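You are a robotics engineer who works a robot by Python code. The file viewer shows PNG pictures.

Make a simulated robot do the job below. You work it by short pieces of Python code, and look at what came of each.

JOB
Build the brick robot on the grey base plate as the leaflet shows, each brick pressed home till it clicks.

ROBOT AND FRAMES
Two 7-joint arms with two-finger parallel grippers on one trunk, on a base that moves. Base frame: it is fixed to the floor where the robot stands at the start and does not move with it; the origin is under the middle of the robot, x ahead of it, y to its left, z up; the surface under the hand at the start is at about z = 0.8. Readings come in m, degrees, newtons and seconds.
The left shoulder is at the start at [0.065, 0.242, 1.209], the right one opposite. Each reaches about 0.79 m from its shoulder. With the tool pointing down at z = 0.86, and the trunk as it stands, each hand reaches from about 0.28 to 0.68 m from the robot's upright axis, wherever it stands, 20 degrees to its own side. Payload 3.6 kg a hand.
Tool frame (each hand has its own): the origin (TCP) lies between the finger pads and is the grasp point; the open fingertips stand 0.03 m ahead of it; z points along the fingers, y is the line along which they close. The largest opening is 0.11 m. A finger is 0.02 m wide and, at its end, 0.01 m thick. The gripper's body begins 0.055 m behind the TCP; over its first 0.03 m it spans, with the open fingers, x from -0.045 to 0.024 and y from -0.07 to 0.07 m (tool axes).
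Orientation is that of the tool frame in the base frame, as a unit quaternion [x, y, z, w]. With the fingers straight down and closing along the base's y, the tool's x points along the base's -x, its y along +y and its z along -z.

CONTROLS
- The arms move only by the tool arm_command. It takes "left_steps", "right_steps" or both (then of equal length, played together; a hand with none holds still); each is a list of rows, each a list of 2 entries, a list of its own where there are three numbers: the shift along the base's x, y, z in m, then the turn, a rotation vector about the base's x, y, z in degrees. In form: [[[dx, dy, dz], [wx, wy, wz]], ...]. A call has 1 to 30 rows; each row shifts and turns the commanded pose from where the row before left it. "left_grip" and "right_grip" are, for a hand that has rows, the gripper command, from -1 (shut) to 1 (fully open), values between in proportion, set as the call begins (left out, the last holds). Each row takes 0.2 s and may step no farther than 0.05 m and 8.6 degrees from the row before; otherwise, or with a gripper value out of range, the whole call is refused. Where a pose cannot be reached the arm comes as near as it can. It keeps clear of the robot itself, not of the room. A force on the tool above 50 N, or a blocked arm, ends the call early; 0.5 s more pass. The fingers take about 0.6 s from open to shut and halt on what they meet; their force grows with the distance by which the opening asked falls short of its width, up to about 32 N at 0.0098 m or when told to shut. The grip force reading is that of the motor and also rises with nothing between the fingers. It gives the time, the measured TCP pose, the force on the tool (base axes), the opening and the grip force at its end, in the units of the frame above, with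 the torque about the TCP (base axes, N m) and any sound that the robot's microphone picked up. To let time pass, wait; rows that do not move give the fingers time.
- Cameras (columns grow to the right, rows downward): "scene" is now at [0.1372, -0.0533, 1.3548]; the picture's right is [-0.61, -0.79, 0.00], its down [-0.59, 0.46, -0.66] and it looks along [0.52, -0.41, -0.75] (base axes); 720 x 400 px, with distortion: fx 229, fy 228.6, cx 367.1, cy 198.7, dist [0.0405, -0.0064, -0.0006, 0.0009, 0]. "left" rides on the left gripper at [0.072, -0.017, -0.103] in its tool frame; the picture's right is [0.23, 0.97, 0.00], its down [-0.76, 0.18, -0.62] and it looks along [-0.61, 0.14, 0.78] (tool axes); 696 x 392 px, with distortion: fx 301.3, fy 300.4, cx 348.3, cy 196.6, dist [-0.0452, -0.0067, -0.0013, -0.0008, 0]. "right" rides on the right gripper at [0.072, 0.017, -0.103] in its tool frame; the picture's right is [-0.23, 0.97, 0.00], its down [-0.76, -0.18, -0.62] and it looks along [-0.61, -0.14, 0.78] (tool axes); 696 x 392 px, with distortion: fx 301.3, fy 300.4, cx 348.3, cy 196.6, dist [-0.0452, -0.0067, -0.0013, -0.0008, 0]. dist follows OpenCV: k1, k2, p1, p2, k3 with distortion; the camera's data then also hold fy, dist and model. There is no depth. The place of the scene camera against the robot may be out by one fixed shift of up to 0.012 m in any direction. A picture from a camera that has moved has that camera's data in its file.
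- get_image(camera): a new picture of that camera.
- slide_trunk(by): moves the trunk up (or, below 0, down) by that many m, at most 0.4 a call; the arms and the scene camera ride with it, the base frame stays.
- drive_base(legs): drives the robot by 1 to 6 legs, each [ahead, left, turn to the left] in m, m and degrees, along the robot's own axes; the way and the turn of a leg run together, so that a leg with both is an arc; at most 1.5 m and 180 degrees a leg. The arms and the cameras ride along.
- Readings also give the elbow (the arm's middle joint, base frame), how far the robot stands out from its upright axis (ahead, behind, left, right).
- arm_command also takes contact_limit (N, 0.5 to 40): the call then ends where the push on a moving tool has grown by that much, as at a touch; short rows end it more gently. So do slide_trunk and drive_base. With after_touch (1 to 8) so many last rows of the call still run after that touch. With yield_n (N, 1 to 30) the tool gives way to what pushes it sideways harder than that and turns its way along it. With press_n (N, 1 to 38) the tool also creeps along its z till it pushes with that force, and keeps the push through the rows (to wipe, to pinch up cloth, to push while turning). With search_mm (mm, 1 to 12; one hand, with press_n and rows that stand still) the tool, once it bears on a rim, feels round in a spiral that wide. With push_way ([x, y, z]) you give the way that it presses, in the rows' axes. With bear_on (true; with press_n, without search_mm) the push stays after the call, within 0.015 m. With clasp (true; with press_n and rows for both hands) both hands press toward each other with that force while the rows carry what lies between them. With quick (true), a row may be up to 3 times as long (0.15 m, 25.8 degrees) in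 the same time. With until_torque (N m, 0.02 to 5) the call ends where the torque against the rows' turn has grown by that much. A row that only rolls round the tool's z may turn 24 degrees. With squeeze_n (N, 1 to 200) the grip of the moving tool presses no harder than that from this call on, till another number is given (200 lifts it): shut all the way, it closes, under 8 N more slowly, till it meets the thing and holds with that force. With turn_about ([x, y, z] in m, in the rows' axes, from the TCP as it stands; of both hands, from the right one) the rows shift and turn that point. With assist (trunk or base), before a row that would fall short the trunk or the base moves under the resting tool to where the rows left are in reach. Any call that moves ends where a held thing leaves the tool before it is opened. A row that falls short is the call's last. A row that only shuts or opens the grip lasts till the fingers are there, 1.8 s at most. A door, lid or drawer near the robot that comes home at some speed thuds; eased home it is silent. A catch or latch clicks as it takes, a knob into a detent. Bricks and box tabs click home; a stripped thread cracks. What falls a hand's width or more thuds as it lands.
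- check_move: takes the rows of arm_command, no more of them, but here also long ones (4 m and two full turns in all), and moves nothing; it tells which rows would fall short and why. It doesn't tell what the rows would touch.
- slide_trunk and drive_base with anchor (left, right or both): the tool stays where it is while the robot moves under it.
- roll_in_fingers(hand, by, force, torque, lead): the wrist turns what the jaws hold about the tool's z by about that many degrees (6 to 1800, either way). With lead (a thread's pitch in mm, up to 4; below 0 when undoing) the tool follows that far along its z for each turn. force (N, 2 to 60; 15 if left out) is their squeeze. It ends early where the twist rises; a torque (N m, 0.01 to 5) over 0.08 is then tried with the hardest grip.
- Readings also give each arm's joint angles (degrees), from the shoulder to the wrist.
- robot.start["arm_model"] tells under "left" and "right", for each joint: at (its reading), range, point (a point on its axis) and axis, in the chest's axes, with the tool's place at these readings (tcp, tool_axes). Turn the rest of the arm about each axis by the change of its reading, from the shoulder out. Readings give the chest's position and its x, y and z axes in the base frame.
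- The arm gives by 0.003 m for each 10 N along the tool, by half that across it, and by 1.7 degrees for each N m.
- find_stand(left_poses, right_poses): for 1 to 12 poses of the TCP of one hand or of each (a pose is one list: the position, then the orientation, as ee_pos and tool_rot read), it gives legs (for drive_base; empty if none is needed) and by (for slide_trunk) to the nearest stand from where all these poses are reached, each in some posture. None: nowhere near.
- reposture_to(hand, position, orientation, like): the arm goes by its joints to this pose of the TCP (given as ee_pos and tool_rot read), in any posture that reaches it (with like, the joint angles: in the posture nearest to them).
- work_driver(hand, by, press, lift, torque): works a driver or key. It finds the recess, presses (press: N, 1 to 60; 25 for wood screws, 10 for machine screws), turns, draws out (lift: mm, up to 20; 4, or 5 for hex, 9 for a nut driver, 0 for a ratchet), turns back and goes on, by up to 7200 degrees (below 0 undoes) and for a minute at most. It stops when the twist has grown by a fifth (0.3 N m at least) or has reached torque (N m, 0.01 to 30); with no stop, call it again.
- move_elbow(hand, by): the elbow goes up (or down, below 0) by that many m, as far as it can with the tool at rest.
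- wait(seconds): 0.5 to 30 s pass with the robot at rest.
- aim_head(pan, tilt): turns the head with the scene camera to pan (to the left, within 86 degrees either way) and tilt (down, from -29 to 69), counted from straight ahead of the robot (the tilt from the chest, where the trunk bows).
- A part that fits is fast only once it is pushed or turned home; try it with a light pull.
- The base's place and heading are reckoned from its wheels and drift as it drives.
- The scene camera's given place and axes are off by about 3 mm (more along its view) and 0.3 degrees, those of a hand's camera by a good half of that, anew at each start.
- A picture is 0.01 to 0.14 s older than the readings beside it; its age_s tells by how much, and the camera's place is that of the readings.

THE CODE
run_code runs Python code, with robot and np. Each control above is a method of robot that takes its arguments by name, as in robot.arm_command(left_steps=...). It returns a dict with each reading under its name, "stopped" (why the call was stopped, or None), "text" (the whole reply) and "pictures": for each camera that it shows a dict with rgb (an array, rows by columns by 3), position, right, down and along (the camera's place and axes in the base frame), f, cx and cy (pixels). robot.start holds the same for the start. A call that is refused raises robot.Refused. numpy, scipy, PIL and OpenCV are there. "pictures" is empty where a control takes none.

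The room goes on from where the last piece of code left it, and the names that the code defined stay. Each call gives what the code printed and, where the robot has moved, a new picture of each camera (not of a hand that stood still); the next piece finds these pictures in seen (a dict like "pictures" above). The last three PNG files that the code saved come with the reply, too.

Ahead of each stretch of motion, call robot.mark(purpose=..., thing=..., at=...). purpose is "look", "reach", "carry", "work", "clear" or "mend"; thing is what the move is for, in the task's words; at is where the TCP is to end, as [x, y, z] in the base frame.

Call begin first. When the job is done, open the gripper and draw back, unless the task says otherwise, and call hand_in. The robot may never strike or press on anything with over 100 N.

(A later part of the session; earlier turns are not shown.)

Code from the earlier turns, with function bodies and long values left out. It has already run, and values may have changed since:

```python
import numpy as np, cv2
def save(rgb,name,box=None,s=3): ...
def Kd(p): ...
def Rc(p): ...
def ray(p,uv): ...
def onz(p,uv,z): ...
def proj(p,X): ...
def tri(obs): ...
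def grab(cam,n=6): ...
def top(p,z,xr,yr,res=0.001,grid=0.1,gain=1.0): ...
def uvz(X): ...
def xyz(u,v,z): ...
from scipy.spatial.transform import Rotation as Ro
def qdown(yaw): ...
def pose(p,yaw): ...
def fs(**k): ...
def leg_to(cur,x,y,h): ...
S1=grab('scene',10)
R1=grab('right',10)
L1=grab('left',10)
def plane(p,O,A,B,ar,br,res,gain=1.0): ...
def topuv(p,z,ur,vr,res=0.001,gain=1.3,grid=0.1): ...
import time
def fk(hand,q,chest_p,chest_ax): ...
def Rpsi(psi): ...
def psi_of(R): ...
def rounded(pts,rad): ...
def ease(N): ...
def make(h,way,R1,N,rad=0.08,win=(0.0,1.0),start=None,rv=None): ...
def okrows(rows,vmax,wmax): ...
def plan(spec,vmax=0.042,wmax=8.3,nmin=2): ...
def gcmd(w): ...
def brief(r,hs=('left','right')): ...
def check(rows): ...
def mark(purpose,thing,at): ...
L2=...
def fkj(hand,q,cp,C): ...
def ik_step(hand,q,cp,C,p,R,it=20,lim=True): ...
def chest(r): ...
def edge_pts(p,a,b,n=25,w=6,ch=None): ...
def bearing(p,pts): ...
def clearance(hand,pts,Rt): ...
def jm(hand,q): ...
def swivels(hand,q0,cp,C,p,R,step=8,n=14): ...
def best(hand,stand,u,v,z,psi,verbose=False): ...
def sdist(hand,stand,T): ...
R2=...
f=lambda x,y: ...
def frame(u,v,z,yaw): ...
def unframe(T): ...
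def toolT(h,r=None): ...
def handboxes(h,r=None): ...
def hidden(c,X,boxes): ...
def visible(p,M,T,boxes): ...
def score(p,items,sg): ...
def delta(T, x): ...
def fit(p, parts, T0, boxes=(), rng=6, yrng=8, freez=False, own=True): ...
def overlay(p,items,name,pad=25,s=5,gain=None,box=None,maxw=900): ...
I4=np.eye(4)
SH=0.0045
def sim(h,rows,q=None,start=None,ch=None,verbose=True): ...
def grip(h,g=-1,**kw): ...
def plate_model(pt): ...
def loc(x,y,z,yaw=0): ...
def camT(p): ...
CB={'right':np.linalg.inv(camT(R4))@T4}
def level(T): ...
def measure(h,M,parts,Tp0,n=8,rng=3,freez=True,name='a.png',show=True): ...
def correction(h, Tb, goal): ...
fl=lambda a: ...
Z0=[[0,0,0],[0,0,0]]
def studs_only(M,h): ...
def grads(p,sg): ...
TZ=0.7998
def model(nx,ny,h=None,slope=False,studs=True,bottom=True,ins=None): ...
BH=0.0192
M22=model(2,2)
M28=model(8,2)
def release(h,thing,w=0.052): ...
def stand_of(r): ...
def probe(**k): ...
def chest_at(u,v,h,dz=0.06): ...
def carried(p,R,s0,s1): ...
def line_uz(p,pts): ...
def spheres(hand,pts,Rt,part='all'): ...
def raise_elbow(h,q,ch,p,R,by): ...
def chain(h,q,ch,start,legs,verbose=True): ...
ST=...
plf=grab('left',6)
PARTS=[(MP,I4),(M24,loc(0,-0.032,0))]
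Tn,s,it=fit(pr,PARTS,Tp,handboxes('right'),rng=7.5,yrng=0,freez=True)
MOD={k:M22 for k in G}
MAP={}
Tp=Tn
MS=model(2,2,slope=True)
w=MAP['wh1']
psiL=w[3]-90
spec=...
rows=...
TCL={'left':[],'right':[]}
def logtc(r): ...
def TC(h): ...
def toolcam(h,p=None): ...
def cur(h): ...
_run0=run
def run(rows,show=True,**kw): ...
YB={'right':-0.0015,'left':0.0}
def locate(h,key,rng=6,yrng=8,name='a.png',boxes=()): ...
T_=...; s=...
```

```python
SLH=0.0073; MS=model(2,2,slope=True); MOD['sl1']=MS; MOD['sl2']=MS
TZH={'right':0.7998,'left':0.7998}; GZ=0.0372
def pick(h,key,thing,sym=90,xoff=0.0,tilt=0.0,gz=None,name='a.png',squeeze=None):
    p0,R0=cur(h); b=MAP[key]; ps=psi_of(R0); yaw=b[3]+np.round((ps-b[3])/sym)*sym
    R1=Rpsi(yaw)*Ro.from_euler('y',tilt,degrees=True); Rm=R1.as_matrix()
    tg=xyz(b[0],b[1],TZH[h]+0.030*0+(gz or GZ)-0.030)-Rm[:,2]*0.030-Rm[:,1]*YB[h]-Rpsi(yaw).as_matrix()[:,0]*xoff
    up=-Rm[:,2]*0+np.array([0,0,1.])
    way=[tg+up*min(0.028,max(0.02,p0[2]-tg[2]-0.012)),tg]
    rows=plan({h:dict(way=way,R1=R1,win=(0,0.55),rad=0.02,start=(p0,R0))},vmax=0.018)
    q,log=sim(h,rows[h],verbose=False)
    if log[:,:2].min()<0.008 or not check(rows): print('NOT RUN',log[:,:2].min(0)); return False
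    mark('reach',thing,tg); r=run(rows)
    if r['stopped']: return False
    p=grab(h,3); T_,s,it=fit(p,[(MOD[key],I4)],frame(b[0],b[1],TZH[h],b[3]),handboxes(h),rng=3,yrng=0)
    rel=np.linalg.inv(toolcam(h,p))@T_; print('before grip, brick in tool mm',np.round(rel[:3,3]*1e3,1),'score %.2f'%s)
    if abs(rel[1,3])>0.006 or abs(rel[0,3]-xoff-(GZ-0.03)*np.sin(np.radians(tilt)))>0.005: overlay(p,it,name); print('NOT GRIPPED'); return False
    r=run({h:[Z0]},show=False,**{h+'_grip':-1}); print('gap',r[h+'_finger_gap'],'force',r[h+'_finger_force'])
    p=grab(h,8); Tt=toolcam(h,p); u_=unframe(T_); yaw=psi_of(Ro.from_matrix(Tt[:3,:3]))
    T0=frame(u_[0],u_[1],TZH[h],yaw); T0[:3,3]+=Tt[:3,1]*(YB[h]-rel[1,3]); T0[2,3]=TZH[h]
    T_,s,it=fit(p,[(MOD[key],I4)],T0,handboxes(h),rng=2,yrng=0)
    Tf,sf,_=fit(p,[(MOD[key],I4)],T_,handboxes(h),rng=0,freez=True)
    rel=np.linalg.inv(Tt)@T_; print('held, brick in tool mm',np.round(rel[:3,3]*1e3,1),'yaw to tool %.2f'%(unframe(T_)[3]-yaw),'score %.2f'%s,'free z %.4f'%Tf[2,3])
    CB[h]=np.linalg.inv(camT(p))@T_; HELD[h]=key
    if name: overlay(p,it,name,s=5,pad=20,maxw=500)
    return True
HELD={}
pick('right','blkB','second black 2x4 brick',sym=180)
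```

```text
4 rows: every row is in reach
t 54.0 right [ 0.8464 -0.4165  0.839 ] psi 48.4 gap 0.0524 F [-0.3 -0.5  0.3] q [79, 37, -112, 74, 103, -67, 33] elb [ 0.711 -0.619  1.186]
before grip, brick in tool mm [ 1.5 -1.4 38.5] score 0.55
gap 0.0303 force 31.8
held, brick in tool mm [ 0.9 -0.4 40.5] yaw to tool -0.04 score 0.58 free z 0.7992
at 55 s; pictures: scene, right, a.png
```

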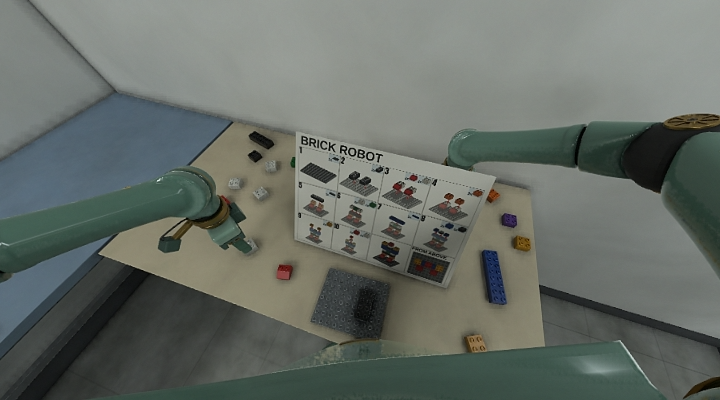

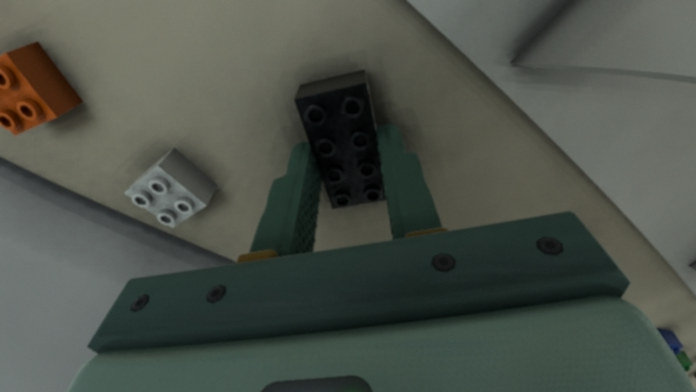

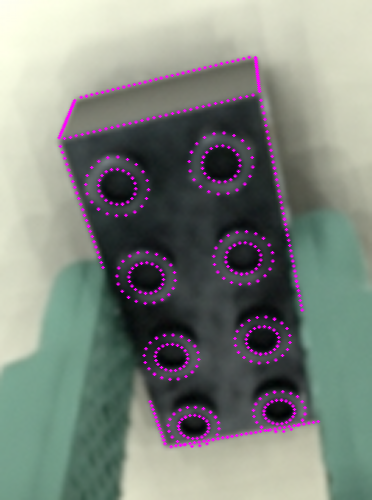

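```python
def settle(h,t=1.2,verbose=False):
    a=toolcam(h)[:3,3]
    for k in range(4):
        time.sleep(t/3); b=toolcam(h)[:3,3]
        if verbose: print('  settle',np.round(uvz(b-a)*1e3,2))
        if np.linalg.norm(b-a)<5e-5 and k>0: break
        a=b
def tool_for(h,goal):
    return goal@np.linalg.inv(TC(h)@CB[h])
def carry(h,goal_local,way,thing,hover=0.013,off=(0,0),win=(0.15,0.85),rad=0.06,other=None,rv=None,vmax=0.042,minclr=0.015,top=0.035,**kw):
    goal=Tp@goal_local; Tt=tool_for(h,goal); pe=Tt[:3,3]+[0,0,hover]+Tp[:3,0]*off[0]+Tp[:3,1]*off[1]
    spec={h:dict(way=[xyz(*w) for w in way]+[pe+[0,0,top],pe],R1=Ro.from_matrix(Tt[:3,:3]),win=win,rad=rad,start=cur(h),rv=rv)}
    if other: spec.update(other)
    rows=plan(spec,vmax=vmax); ok=True
    for k in rows:
        q,log=sim(k,rows[k],start=spec[k].get('start'))
        ok&=log[:,0].min()>=min(minclr,log[0,0]) and log[:,1].min()>=min(minclr,log[0,1])
    if not ok or not check(rows): print('NOT RUN'); return False
    mark('carry',thing,Tt[:3,3]); r=run(rows,**kw); settle(h)
    return not r['stopped']
def look(h,goal_local,parts=None,rng=3,name=None,n=6):
    global Tp
    M=MOD[HELD[h]]; p=grab(h,n); hb=handboxes(h); Tb=camT(p)@CB[h]
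    Tb2,s1,itb=fit(p,[(M,I4)],Tb,hb,rng=0); slip=(np.linalg.inv(Tb)@Tb2)
    Tp,s2,it=fit(p,parts or PARTS,Tp,hb+[(Tb,M['box'][0]-8e-4,M['box'][1]+[8e-4,8e-4,SH])],rng=rng,yrng=0,freez=True)
    rel=np.linalg.inv(Tp@goal_local)@Tb; e=(Tp@goal_local)[:3,:3]@rel[:3,3]; yaw=np.degrees(np.arctan2(rel[1,0],rel[0,0]))
    print('  off goal (u,v,z) mm',np.round(uvz(e)*1e3,2),'yaw %.2f'%yaw,'| slip',np.round(slip[:2,3]*1e3,2),'%.1f'%np.degrees(np.arctan2(slip[1,0],slip[0,0])),'| scores %.2f %.2f'%(s1,s2),'plate',unframe(Tp),'tilt',np.round(np.degrees(uvz(Tb[:3,2])[:2]),2))
    if name: overlay(p,[(M,Tb,itb[0][2])]+it,name,s=4,maxw=800,box=(210,0,490,250))
    return Tb,e,yaw
def nudge(h,Tb,goal_local,z,n=None):
    d,dy=correction(h,Tb,Tp@goal_local@loc(0,0,z))
    if abs(dy)<0.25: dy=0; d=(Tp@goal_local@loc(0,0,z))[:3,3]-Tb[:3,3]
    if abs(d[2])>0.003:
        rows=[[fl([d[0]*.65,d[1]*.65,d[2]*.45]),[0,0,float(dy*.65)]],[fl([d[0]*.35,d[1]*.35,d[2]*.55]),[0,0,float(dy*.35)]]]
    else: rows=[[fl(d),[0,0,float(dy)]]]
    r=run({h:rows},show=False); settle(h); return r
gl=loc(0,0.032,0)
ok=carry('right',gl,[(0.847,-0.417,0.88),(0.887,-0.435,0.95),(0.887,-0.44,1.16),(0.66,-0.33,1.16),(0.50,-0.23,0.97)],'second black 2x4 brick',win=(0.35,0.85))
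if ok: Tb,e,yaw=look('right',gl,rng=4,name='a.png')
```

```text
sim right leaflet 0.035 (row 0) wall 0.048 err 0.0000 jm 8 [  94.  -15. -134.  104.   92.  -56.  159.] elb [ 0.648  -0.354   1.2468]
25 rows: every row is in reach
t 60.3 right [ 0.4887 -0.2174  0.8563] psi 2.2 gap 0.0303 F [-0.5  0.6 -0.9] q [85, -8, -126, 103, 89, -69, 159] elb [ 0.664 -0.385  1.205]
  off goal (u,v,z) mm [ 0.81 -0.05 10.79] yaw -0.12 | slip [0.14 0.08] -0.1 | scores 0.48 0.69 plate [ 0.4878 -0.2511  0.8055  2.1547] tilt [-0.13 -0.16]
at 60 s; pictures: scene, right, a.png
```

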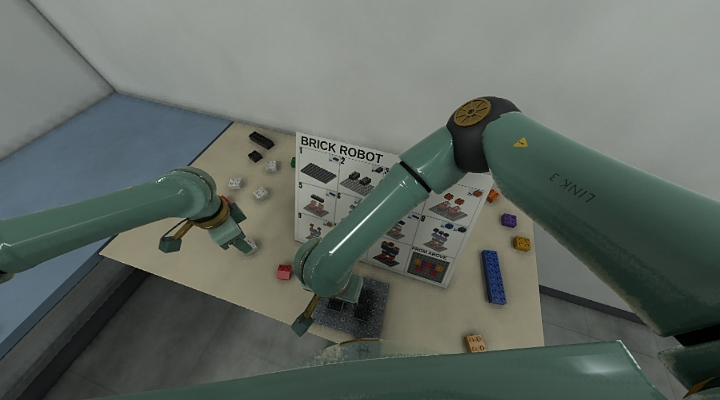

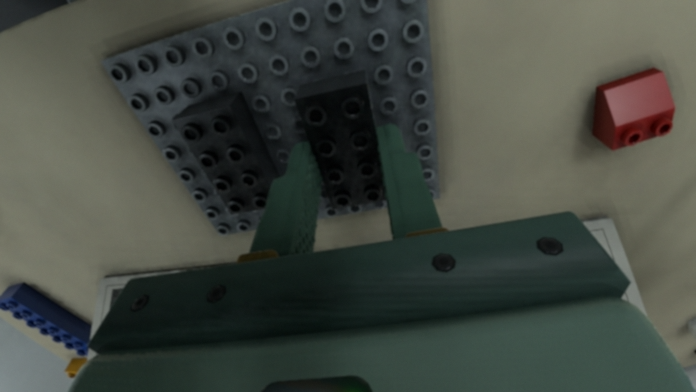

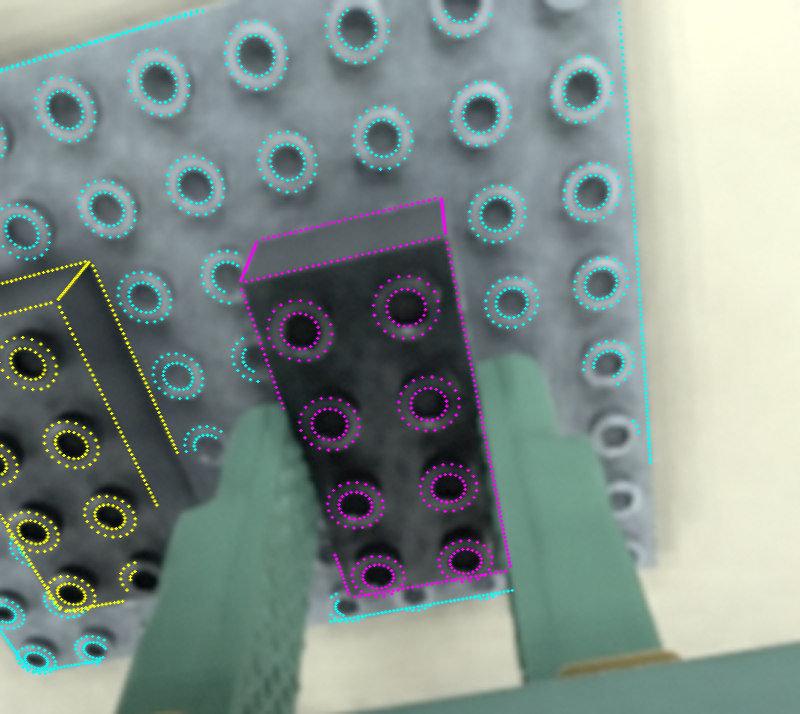

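```python
def seat(h,goal_local,thing,Tb,force=30,parts=None,tol=0.0006,z=0.005,name=None,rows=5,**kw):
    global PARTS
    mark('work',thing,tool_for(h,Tp@goal_local)[:3,3])
    for k in range(4):
        nudge(h,Tb,goal_local,z)
        Tb,e,yaw=look(h,goal_local,parts,rng=0)
        L_=max(MOD[HELD[h]]['box'][1][:2])
        if np.abs(np.linalg.inv(Tp)[:3,:3]@e)[:2].max()+0.5*abs(np.radians(yaw))*L_<tol*1.2: break
    else:
        print('NOT ALIGNED'); return False
    r=run({h:[Z0]*rows},press_n=force,**kw); heard=r.get('heard')
    settle(h); Tb,e,yaw=look(h,goal_local,parts,rng=0,name=name)
    if heard and 'click' in str(heard) and abs(e[2])<0.0013:
        PARTS=PARTS+[(MOD[HELD[h]],goal_local)]; print('HOME',HELD[h]); return True
    print('NOT HOME'); return False
ok=seat('right',gl,'second black 2x4 brick',Tb)
if ok: release('right','second black 2x4 brick')
```

```text
off goal (u,v,z) mm [-0.52  0.05  5.07] yaw -0.14 | slip [0.11 0.13] -0.0 | scores 0.45 0.71 plate [ 0.4886 -0.251   0.8044  2.3385] tilt [-0.06 -0.08]
t 62.2 right [ 0.488  -0.218   0.8464] psi 2.3 gap 0.0303 F [ 2.4 -4.6 32.7] q [83, -8, -127, 101, 88, -69, 158] elb [ 0.662 -0.385  1.197]
   STOPPED: None HEARD: click
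  off goal (u,v,z) mm [-0.52  0.07  0.95] yaw 0.17 | slip [0.15 0.1 ] 0.1 | scores 0.46 0.70 plate [ 0.4878 -0.2505  0.8046  2.0424] tilt [-0.12 -0.11]
HOME blkB
unloaded F [0.4 0.2 4.2] None
opened 0.0524 [ 0.4888 -0.2173  0.8469] None
at 64 s; pictures: scene, right
```

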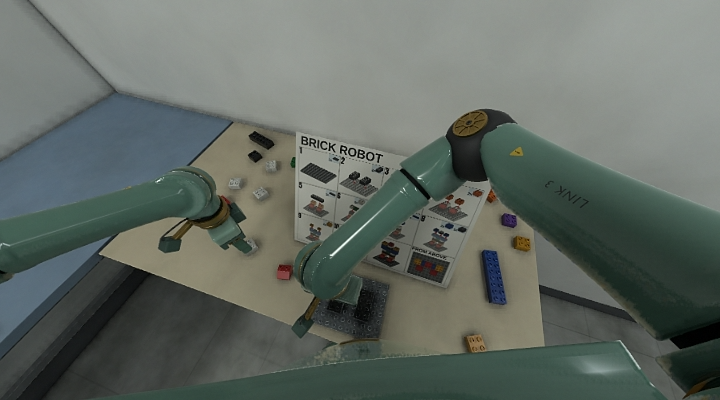

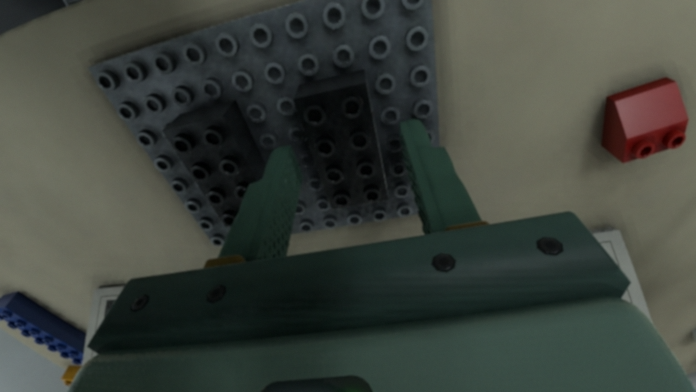

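```python
def reach(h,key,way,psi,thing,hover=0.045,tilt=0.0,win=(0.15,0.9),rad=0.06,up=0.05,minclr=0.015,dry=False,rv=None,top=0.04,other=None,**kw):
    p0,R0=cur(h); b=MAP[key]; R1=Rpsi(psi)*Ro.from_euler('y',tilt,degrees=True)
    pe=xyz(b[0],b[1],TZ+GZ-0.03+hover)-R1.as_matrix()[:,2]*0.03
    spec={h:dict(way=([p0+[0,0,up]] if up else [])+[xyz(*w) for w in way]+([pe+[0,0,top]] if top else [])+[pe],R1=R1,win=win,rad=rad,start=(p0,R0),rv=rv)}
    if other: spec.update(other)
    rows=plan(spec); ok=True
    for k in rows:
        q,log=sim(k,rows[k],start=spec[k].get('start'))
        ok&=log[:,0].min()>=min(minclr,log[0,0]) and log[:,1].min()>=min(minclr,log[0,1])
    ok=check(rows) and ok
    if dry or not ok: print('NOT RUN'); return False
    mark('reach',thing,pe-[0,0,hover]); r=run(rows,**kw); settle(h)
    return not r['stopped']
for way in ([(0.53,-0.28,0.98),(0.65,-0.46,1.06),(0.73,-0.58,1.04)],[(0.53,-0.28,0.97),(0.63,-0.44,1.02),(0.68,-0.585,1.0)],[(0.55,-0.28,1.02),(0.69,-0.44,1.14),(0.82,-0.56,1.10)]):
    reach('right','or2',way,52.3,'orange brick',dry=True,up=0.07)
```

```text
sim right leaflet 0.031 (row 11) wall 0.023 err 0.0000 jm 3 [  88.   50. -121.   67.  119.  -65.    3.] elb [ 0.7027 -0.6825  1.2315]
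21 rows: right hand would fall short: row 5, 6, 7, 8, 9, 10, 11, 12, 13 (row 5: the arm would meet the robot's body; short by 0.03 m and 2.0 degrees; another posture of the arm reaches the last pose; with assist the robot looks for a place from which the rows are in reach)
NOT RUN
sim right leaflet 0.033 (row 9) wall 0.023 err 0.0000 jm 2 [  90.   49. -125.   67.  121.  -63.    2.] elb [ 0.705  -0.6788  1.2372]
21 rows: right hand would fall short: row 5, 6, 7, 8, 9, 10, 11, 12 (row 5: the arm would meet the robot's body; short by 0.015 m and 1.0 degrees; another posture of the arm reaches the last pose; with assist the robot looks for a place from which the rows are in reach)
NOT RUN
sim right leaflet 0.015 (row 13) wall 0.023 err 0.0000 jm 10 [  82.   52. -109.   67.  114.  -71.    6.] elb [ 0.6957 -0.6917  1.2139]
23 rows: every row is in reach
NOT RUN
at 64 s; pictures: scene
```

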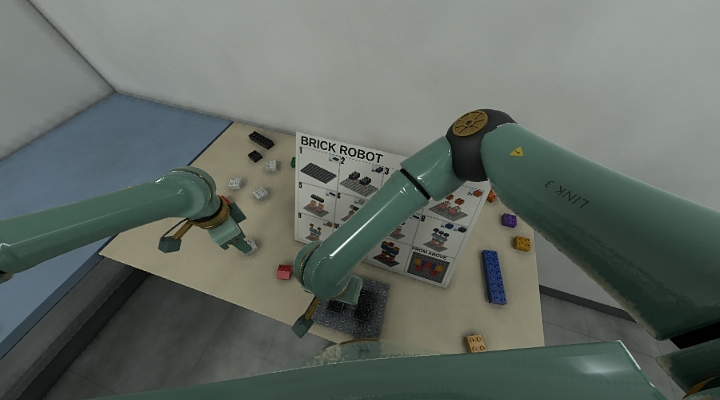

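```python
ok=reach('right','or2',[(0.555,-0.28,1.03),(0.69,-0.44,1.15),(0.80,-0.575,1.13),(0.89,-0.565,1.0)],52.3,'orange brick',up=0.07,minclr=0.02)
if ok: locate('right','or2')
```

```text
sim right leaflet 0.037 (row 13) wall 0.023 err 0.0000 jm 10 [  82.   52. -109.   67.  114.  -71.    6.] elb [ 0.6958 -0.6916  1.2142]
24 rows: every row is in reach
t 69.2 right [ 0.9109 -0.56    0.8845] psi 52.0 gap 0.0524 F [-0.1  0.2  0.5] q [81, 51, -108, 66, 114, -72, 5] elb [ 0.695 -0.695  1.21 ]
or2 [ 0.9107 -0.56    0.7998 51.547 ] score 0.75 moved [ 0.5 -1.3  0.  -0.7]
at 69 s; pictures: scene, right, a.png
```

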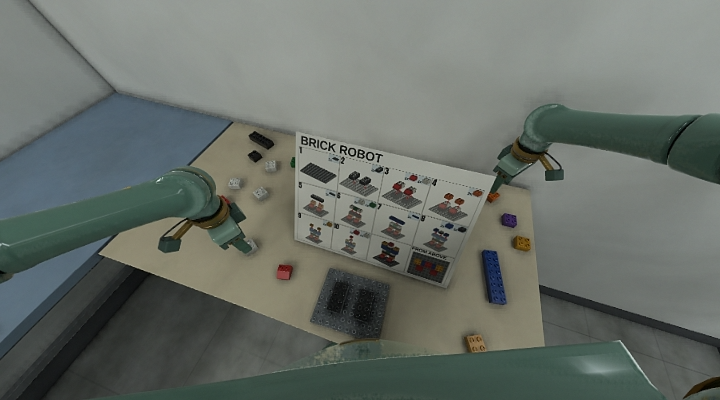

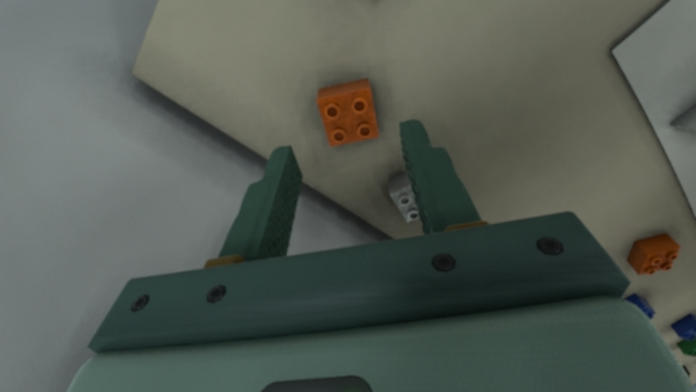

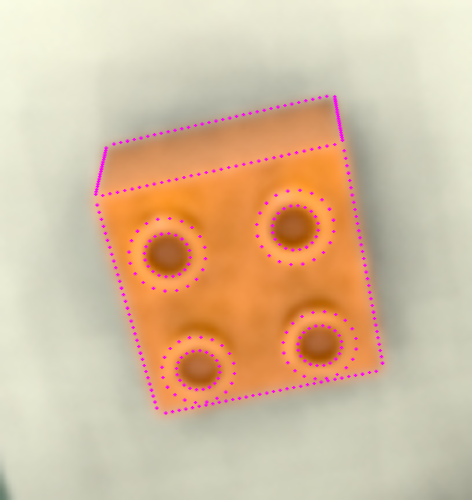

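```python
p=grab('left',8)
for k in ('wh1','sl1','sl2'):
    T_,s,it=fit(p,[(MOD[k],I4)],frame(*MAP[k]),handboxes('left'),rng=3,yrng=4,freez=True); print(k,unframe(T_),s)
def pick(h,key,thing,sym=90,xoff=0.0,tilt=0.0,gz=None,name='a.png',wfree=0.6):
    p0,R0=cur(h); b=MAP[key]; ps=psi_of(R0); yaw=b[3]+np.round((ps-b[3])/sym)*sym
    R1=Rpsi(yaw)*Ro.from_euler('y',tilt,degrees=True); Rm=R1.as_matrix(); gz=gz or GZ
    tg=xyz(b[0],b[1],TZH[h]+gz-0.030)-Rm[:,2]*0.030-Rm[:,1]*YB[h]-Rpsi(yaw).as_matrix()[:,0]*xoff
    way=[tg+np.array([0,0,min(0.028,max(0.02,p0[2]-tg[2]-0.012))]),tg]
    rows=plan({h:dict(way=way,R1=R1,win=(0,0.55),rad=0.02,start=(p0,R0))},vmax=0.018)
    q,log=sim(h,rows[h],verbose=False)
    if log[:,:2].min()<0.008 or not check(rows): print('NOT RUN',log[:,:2].min(0)); return False
    mark('reach',thing,tg); r=run(rows)
    if r['stopped']: return False
    p=grab(h,3); T_,s,it=fit(p,[(MOD[key],I4)],frame(b[0],b[1],TZH[h],b[3]),handboxes(h),rng=3,yrng=0)
    rel=np.linalg.inv(toolcam(h,p))@T_; exp=Rm.T@(xyz(b[0],b[1],TZH[h])-tg)
    if np.abs(rel[:3,3]-exp).max()>0.006: overlay(p,it,name); print('NOT GRIPPED',rel[:3,3],exp); return False
    r=run({h:[Z0]},show=False,**{h+'_grip':-1}); settle(h)
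    p=grab(h,8); Tt=toolcam(h,p); u_=unframe(T_); yaw=psi_of(Ro.from_matrix(Tt[:3,:3]))
    T0=frame(u_[0],u_[1],TZH[h],yaw); T0[:3,3]+=Tt[:3,1]*(YB[h]-rel[1,3]); T0[2,3]=TZH[h]
    T_,s,it=fit(p,[(MOD[key],I4)],T0,handboxes(h),rng=2,yrng=0)
    Tf,sf,_=fit(p,[(MOD[key],I4)],T_,handboxes(h),rng=0,freez=True)
    Tm=frame(*(unframe(T_)*(1-wfree)+unframe(Tf)*wfree))
    rel=np.linalg.inv(Tt)@Tm; print('gap',r[h+'_finger_gap'],'held, in tool mm',np.round(rel[:3,3]*1e3,1),'yaw to tool %.2f'%(unframe(Tm)[3]-yaw),'score %.2f'%s,'free z %.4f'%Tf[2,3])
    CB[h]=np.linalg.inv(camT(p))@Tm; HELD[h]=key
    if name: overlay(p,it,name,s=5,pad=20,maxw=450)
    return 0.028<r[h+'_finger_gap']<0.033
locate('left','wh1',rng=3,yrng=4,name=None)
pick('left','wh1','white 2x2 brick')
```

```text
wh1 [ 0.529   0.0622  0.8047 57.7278] 1.2243106314513137
sl1 [ 0.4983 -0.0611  0.8028 11.8538] 1.1999349661365937
sl2 [  0.6285   0.2209   0.8032 -21.0442] 1.0882052271134142
wh1 [ 0.5311  0.0615  0.7998 57.858 ] score 1.05 moved [ 0.2 -0.   0.  -0.4]
4 rows: every row is in reach
t 70.4 left [0.5322 0.0611 0.835 ] psi -32.3 gap 0.0525 F [ 0.2 -0.8 -0.7] q [54, 53, -83, 100, 84, -83, 19] elb [0.288 0.158 1.137]
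gap 0.0307 held, in tool mm [ 0.1 -1.6 34.2] yaw to tool 1.00 score 1.02 free z 0.8022
at 71 s; pictures: scene, left, a.png
```

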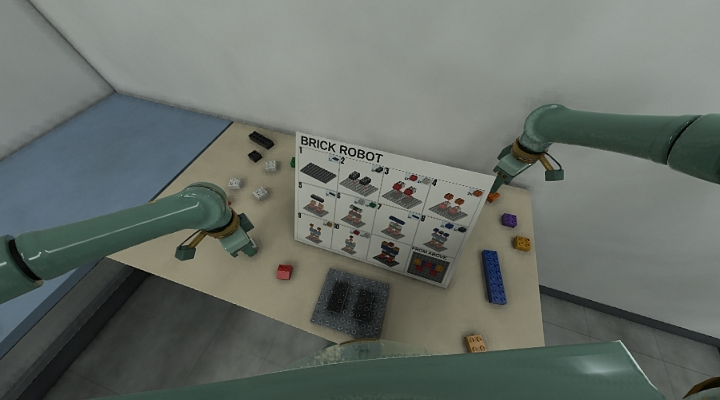

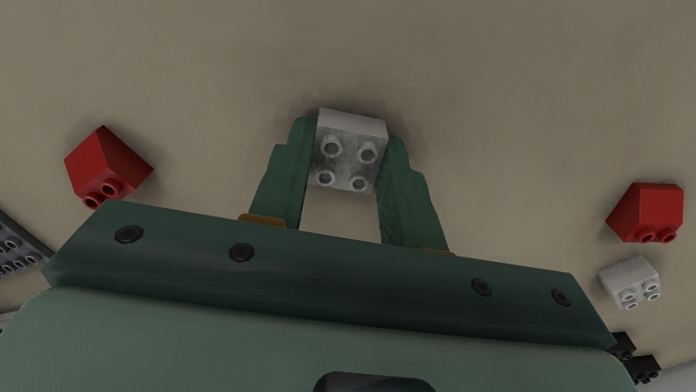

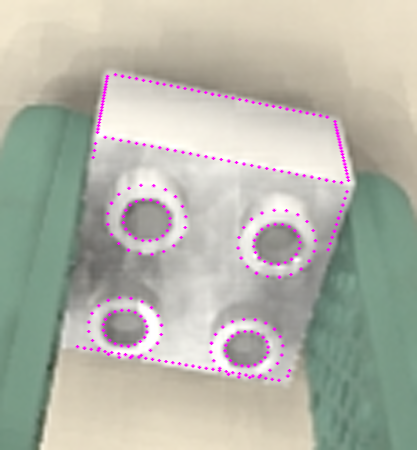

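```python
pg=grab('left',8); hbg=handboxes('left'); Tg=camT(pg)@CB['left']
gl=loc(0.016,-0.032,BH); p0=uvz(cur('left')[0])
ok=carry('left',gl,[(p0[0],p0[1],0.905)],'white 2x2 brick',win=(0.1,0.85))
if ok:
    Tb,e,yaw=look('left',gl,rng=4,name='a.png')
```

```text
sim left leaflet 0.077 (row 4) wall 0.408 err 0.0000 jm 21 [  58.   10. -100.  112.   86. -110.  119.] elb [0.4458 0.0014 1.0779]
12 rows: every row is in reach
t 74.1 left [ 0.5032 -0.2826  0.8708] psi 1.0 gap 0.0307 F [ 0.8  0.  -0.4] q [57, 9, -100, 112, 85, -109, 119] elb [0.446 0.    1.08 ]
  off goal (u,v,z) mm [ 1.2  -1.5  10.14] yaw -0.40 | slip [-0.03  0.11] -0.1 | scores 0.91 0.79 plate [ 0.4846 -0.2515  0.8085  2.3903] tilt [-0.33  0.19]
at 74 s; pictures: scene, left, a.png
```

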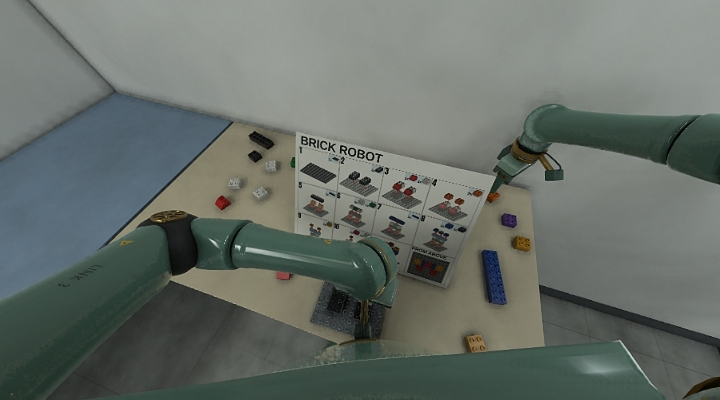

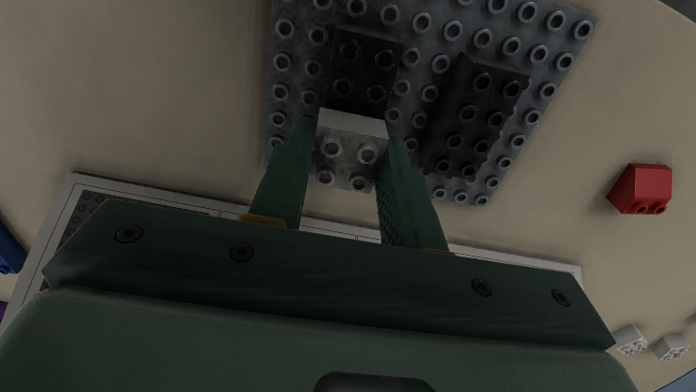

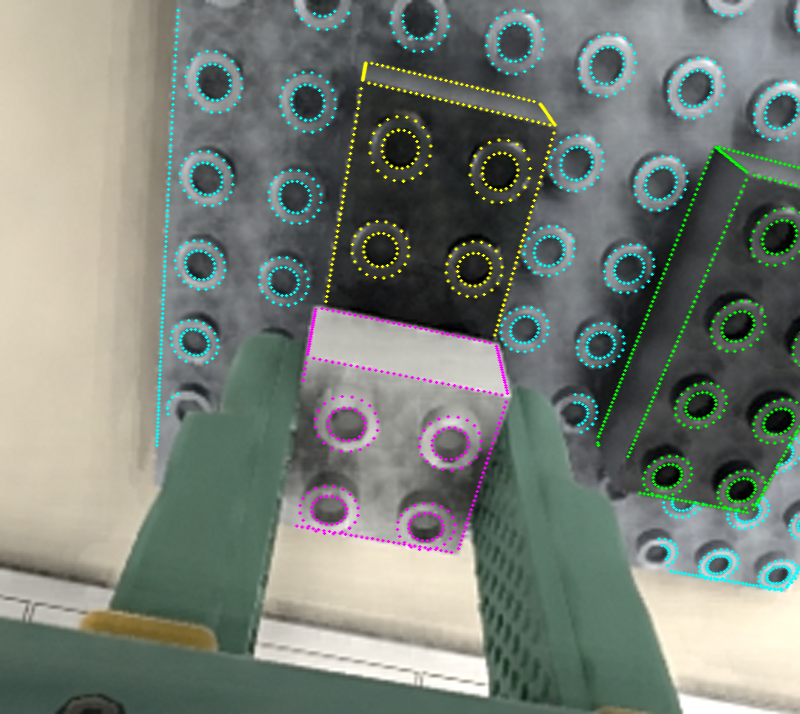

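```python
TZH['left']=0.803; YB['left']=-0.0016; YB['right']=-0.001
u_=unframe(Tg); T_,s,_=fit(pg,[(M22,I4)],frame(u_[0]-0.0005,u_[1],0.8026,u_[3]),hbg,rng=2,yrng=0); print(unframe(T_),s)
CB['left']=np.linalg.inv(camT(pg))@T_
Tb,e,yaw=look('left',gl,rng=0)
ok=seat('left',gl,'white 2x2 brick',Tb,force=22)
if ok: release('left','white 2x2 brick')
```

```text
[  0.5307   0.0614   0.8026 -31.2884] 1.0728868294106786
  off goal (u,v,z) mm [ 0.4  -1.67 11.52] yaw -0.47 | slip [0.02 0.06] 0.0 | scores 0.95 0.80 plate [ 0.4846 -0.2515  0.8085  2.3918] tilt [-0.33  0.19]
  off goal (u,v,z) mm [ 0.9  -0.64  5.82] yaw 0.07 | slip [0.03 0.05] -0.0 | scores 0.95 0.81 plate [ 0.4839 -0.2511  0.8071  2.2337] tilt [-0.18  0.23]
  off goal (u,v,z) mm [0.09 1.17 5.58] yaw 0.03 | slip [0.03 0.04] -0.1 | scores 0.92 0.82 plate [ 0.4858 -0.2505  0.8084  2.3742] tilt [-0.26  0.25]
  off goal (u,v,z) mm [0.12 0.67 5.54] yaw 0.08 | slip [0.03 0.05] -0.1 | scores 0.92 0.80 plate [ 0.4842 -0.2517  0.8073  2.3086] tilt [-0.36  0.08]
t 77.7 left [ 0.5032 -0.2804  0.8646] psi 1.5 gap 0.0307 F [-1.   4.2 21.8] q [57, 9, -100, 111, 84, -109, 118] elb [0.443 0.001 1.073]
  off goal (u,v,z) mm [0.12 0.59 5.51] yaw 0.02 | slip [0.03 0.07] -0.1 | scores 0.92 0.81 plate [ 0.4842 -0.2517  0.8073  2.3169] tilt [-0.37  0.08]
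NOT HOME
at 78 s; pictures: scene, left
```

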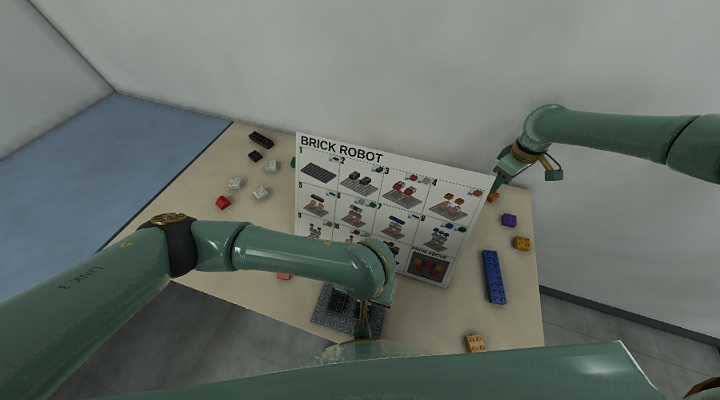

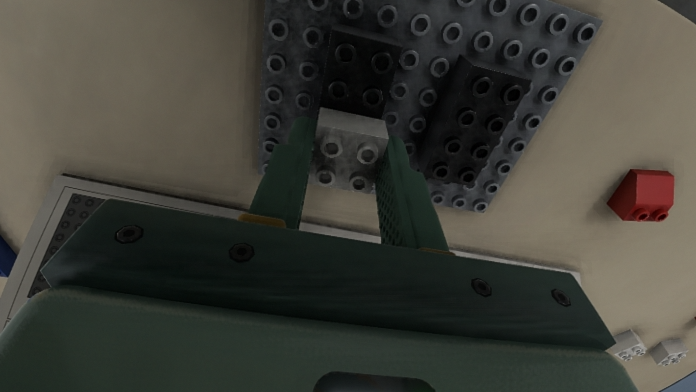

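```python
def recal(h,Tb,e,ztrue,p=None):
    p=p or robot.get_image(camera=h)['pictures'][h]; c=np.array(p['position']); mid=(Tb@np.array([0,0,BH,1]))[:3]; w=mid-c
    sh=w*((ztrue-e[2])/w[2]); T2=Tb.copy(); T2[:3,3]+=sh; CB[h]=np.linalg.inv(camT(p))@T2
    print('  recal shift mm',np.round(uvz(sh)*1e3,2)); return T2,e+sh
Tb,e,yaw=look('left',gl,rng=0)
Tb,e=recal('left',Tb,e,0.0046); print(uvz(e))
r=run({'left':[[[0,0,0.0056],[0,0,0]],[fl([-e[0]*1.2,-e[1]*1.2,0]),[0,0,0]]]}); settle('left')
Tb,e,yaw=look('left',gl,rng=0)
```

```text
off goal (u,v,z) mm [0.12 0.59 5.5 ] yaw 0.02 | slip [0.03 0.07] -0.1 | scores 0.91 0.80 plate [ 0.4842 -0.2517  0.8073  2.3164] tilt [-0.37  0.08]
  recal shift mm [ 0.55  0.13 -0.9 ]
[0.0007 0.0007 0.0046]
t 78.5 left [ 0.5035 -0.2816  0.8645] psi 1.3 gap 0.0307 F [1.6 1.6 5.8] q [57, 9, -100, 111, 84, -109, 119] elb [0.444 0.    1.073]
  off goal (u,v,z) mm [1.24 0.75 4.56] yaw 0.09 | slip [-0.01  0.09] 0.0 | scores 0.89 0.79 plate [ 0.4847 -0.2516  0.8084  2.2763] tilt [-0.37  0.03]
at 79 s; pictures: scene
```

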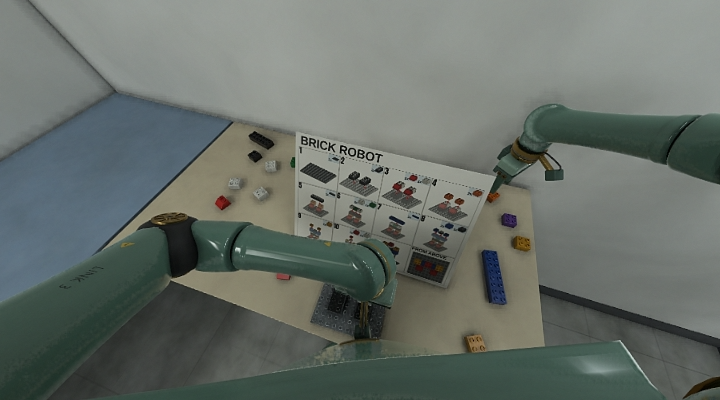

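```python
r=run({'left':[[fl([-e[0]*0.5,-e[1]*0.5,0.0002]),[0,0,0]],[fl([-e[0]*0.5,-e[1]*0.5,0]),[0,0,0]]]}); settle('left')
Tb,e,yaw=look('left',gl,rng=0)
```

```text
t 79.1 left [ 0.5016 -0.2825  0.8627] psi 1.5 gap 0.0307 F [1.6 0.8 4.8] q [57, 9, -100, 111, 84, -109, 119] elb [ 0.444 -0.001  1.074]
  off goal (u,v,z) mm [-0.09 -0.2   3.47] yaw 0.24 | slip [-0.01  0.04] -0.0 | scores 0.86 0.80 plate [ 0.4832 -0.2522  0.8077  2.2712] tilt [-0.35 -0.04]
at 79 s; pictures: scene
```

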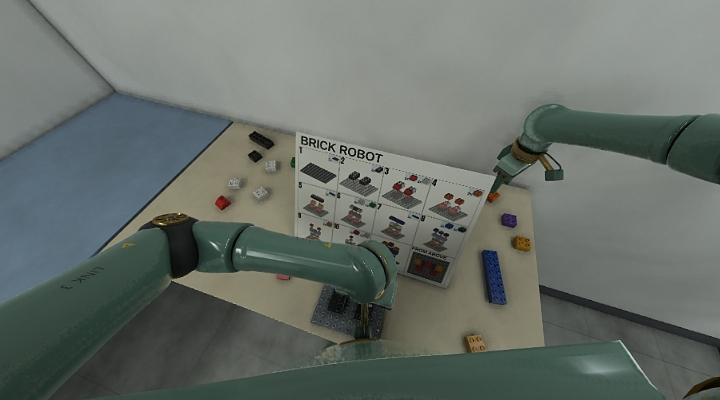

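```python
def press(h,goal_local,thing,force=20,rows=4,parts=None,name=None,**kw):
    global PARTS
    r=run({h:[Z0]*rows},press_n=force,**kw); heard=r.get('heard')
    settle(h); Tb,e,yaw=look(h,goal_local,parts,rng=0,name=name)
    if heard and 'click' in str(heard) and abs(e[2])<0.0015:
        PARTS=PARTS+[(MOD[HELD[h]],goal_local)]; print('HOME',HELD[h]); return True
    print('NOT HOME'); return False
ok=press('left',gl,'white 2x2 brick')
if ok: release('left','white 2x2 brick')
```

```text
t 80.1 left [ 0.5008 -0.2825  0.86  ] psi 1.5 gap 0.0307 F [-0.5  3.9 18.5] q [56, 9, -100, 111, 83, -108, 118] elb [ 0.443 -0.001  1.075]
   STOPPED: None HEARD: click
  off goal (u,v,z) mm [-0.09 -0.21  0.37] yaw 0.21 | slip [0.07 0.05] -0.1 | scores 0.86 0.80 plate [ 0.4831 -0.2527  0.8073  2.1295] tilt [-0.35  0.09]
HOME wh1
unloaded F [ 1.5 -1.5  4.6] None
opened 0.0519 [ 0.5013 -0.2827  0.8597] None
at 82 s; pictures: scene, left
```

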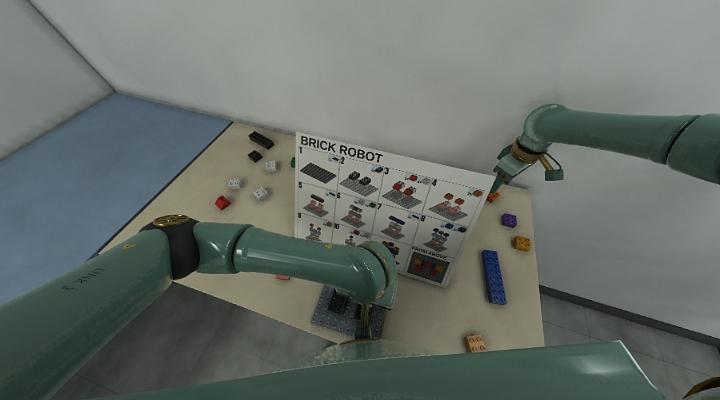

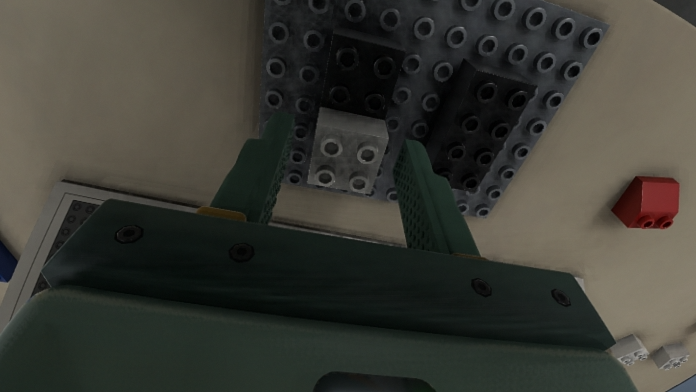

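```python
def pick(h,key,thing,sym=90,xoff=0.0,tilt=0.0,gz=None,name='a.png',fbias=0.0006):
    p0,R0=cur(h); b=MAP[key]; ps=psi_of(R0); yaw=b[3]+np.round((ps-b[3])/sym)*sym
    R1=Rpsi(yaw)*Ro.from_euler('y',tilt,degrees=True); Rm=R1.as_matrix(); gz=gz or GZ
    tg=xyz(b[0],b[1],TZ+gz-0.030)-Rm[:,2]*0.030-Rm[:,1]*YB[h]-Rpsi(yaw).as_matrix()[:,0]*xoff
    way=[tg+np.array([0,0,min(0.028,max(0.02,p0[2]-tg[2]-0.012))]),tg]
    rows=plan({h:dict(way=way,R1=R1,win=(0,0.55),rad=0.02,start=(p0,R0))},vmax=0.018)
    q,log=sim(h,rows[h],verbose=False)
    if log[:,:2].min()<0.008 or not check(rows): print('NOT RUN',log[:,:2].min(0)); return False
    mark('reach',thing,tg); r=run(rows)
    if r['stopped']: return False
    p=grab(h,3); T_,s,it=fit(p,[(MOD[key],I4)],frame(b[0],b[1],TZH[h],b[3]),handboxes(h),rng=3,yrng=0)
    rel=np.linalg.inv(toolcam(h,p))@T_; exp=Rm.T@(xyz(b[0],b[1],TZH[h])-tg)
    if np.abs(rel[:3,3]-exp).max()>0.006: overlay(p,it,name); print('NOT GRIPPED',rel[:3,3],exp); return False
    r=run({h:[Z0]},show=False,**{h+'_grip':-1}); settle(h)
    p=grab(h,10); Tt=toolcam(h,p); u_=unframe(T_); yaw=psi_of(Ro.from_matrix(Tt[:3,:3]))
    T0=frame(u_[0],u_[1],TZH[h],yaw); T0[:3,3]+=Tt[:3,1]*(YB[h]-rel[1,3]); T0[2,3]=TZH[h]
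    T_,s,it=fit(p,[(MOD[key],I4)],T0,handboxes(h),rng=2,yrng=0)
    Tf,sf,_=fit(p,[(MOD[key],I4)],T_,handboxes(h),rng=0,freez=True)
    z2=TZH[h]+(Tt[2,3]-r[h+'_ee_pos'][2])   # table height in this picture's frame, by the TCP reading
    zb=0.3*TZH[h]+0.15*z2+0.55*(Tf[2,3]-fbias)
    c=np.array(p['position']); w=(T_@np.array([0,0,BH,1]))[:3]-c; T0=T_.copy(); T0[:3,3]+=w*(zb-T_[2,3])/w[2]
    Tm,s,it=fit(p,[(MOD[key],I4)],T0,handboxes(h),rng=0)
    rel=np.linalg.inv(Tt)@Tm; print('gap',r[h+'_finger_gap'],'held, in tool mm',np.round(rel[:3,3]*1e3,1),'yaw to tool %.2f'%(unframe(Tm)[3]-yaw),'score %.2f'%s,'z: free %.4f tcp %.4f used %.4f'%(Tf[2,3],z2,zb))
    CB[h]=np.linalg.inv(camT(p))@Tm; HELD[h]=key
    if name: overlay(p,it,name,s=5,pad=20,maxw=400)
    return 0.028<r[h+'_finger_gap']<0.033
TZH['left']=0.8025; TZH['right']=0.7995
_loc0=locate
def locate(h,key,rng=6,yrng=8,name=None,boxes=()):
    p=grab(h,6); b0=MAP[key].copy(); b0[2]=TZH[h]; T_,s,it=fit(p,[(MOD[key],I4)],frame(*b0),handboxes(h)+list(boxes),rng=rng,yrng=yrng)
    b=unframe(T_); mv=(b-b0)*[1e3,1e3,1e3,1]; print(key,b,'score %.2f'%s,'moved',np.round(mv,1))
    good=s>0.45 and np.abs(mv[:2]).max()<rng+1
    if good: MAP[key]=b
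    if name or not good: overlay(p,it,name or 'c.png',s=5,pad=20,maxw=400)
    return good
ok=reach('left','wh2',[(0.53,-0.05,0.93),(0.60,0.08,0.925)],-22.6,'white 2x2 brick',up=0.06,top=0.025)
if ok and locate('left','wh2',name='b.png'): ok=pick('left','wh2','white 2x2 brick')
```

```text
sim left leaflet 0.069 (row 9) wall 0.247 err 0.0000 jm 19 [ 67.  29. -73.  53.  97. -93.   5.] elb [0.4147 0.1008 1.1439]
15 rows: left hand would fall short: row 2 (row 2: the arm would meet the robot's body; short by 0.012 m and 0.0 degrees; another posture of the arm reaches the last pose; with assist the robot looks for a place from which the rows are in reach)
NOT RUN
at 82 s; pictures: scene
```

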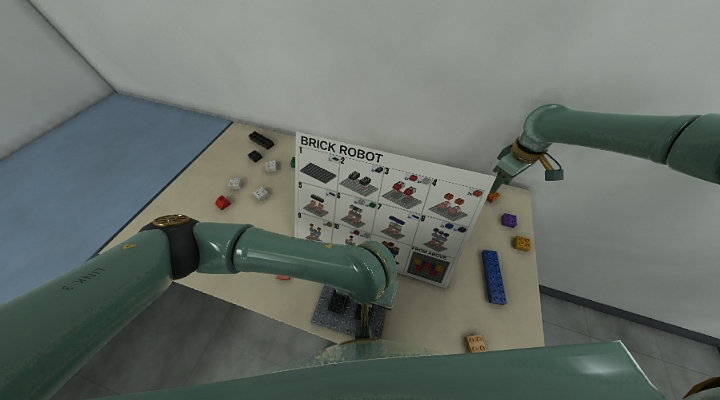

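```python
p0=uvz(cur('left')[0])
ok=reach('left','wh2',[(p0[0]+0.012,p0[1],0.905),(0.535,-0.05,0.915),(0.60,0.08,0.915)],-22.6,'white 2x2 brick',up=0,top=0.025,rad=0.025)
if ok and locate('left','wh2',name='b.png'): ok=pick('left','wh2','white 2x2 brick')
```

```text
sim left leaflet 0.062 (row 8) wall 0.247 err 0.0000 jm 22 [ 68.  29. -75.  53.  98. -92.   5.] elb [0.4152 0.1016 1.1459]
15 rows: every row is in reach
t 85.4 left [0.6902 0.129  0.8819] psi -22.4 gap 0.0519 F [-0.1 -0.4 -0.1] q [67, 30, -75, 54, 98, -91, 5] elb [0.412 0.102 1.147]
wh2 [ 0.694   0.1278  0.8025 65.9332] score 1.25 moved [ 0.3 -0.8  0.  -1.5]
4 rows: every row is in reach
t 86.7 left [0.6953 0.1288 0.8367] psi -24.3 gap 0.0519 F [-0.2  0.  -0.1] q [65, 24, -75, 42, 94, -85, -4] elb [0.429 0.078 1.127]
gap 0.0305 held, in tool mm [-0.  -1.6 35.6] yaw to tool 0.26 score 1.14 z: free 0.8033 tcp 0.8048 used 0.8030
at 88 s; pictures: scene, left, b.png, a.png
```

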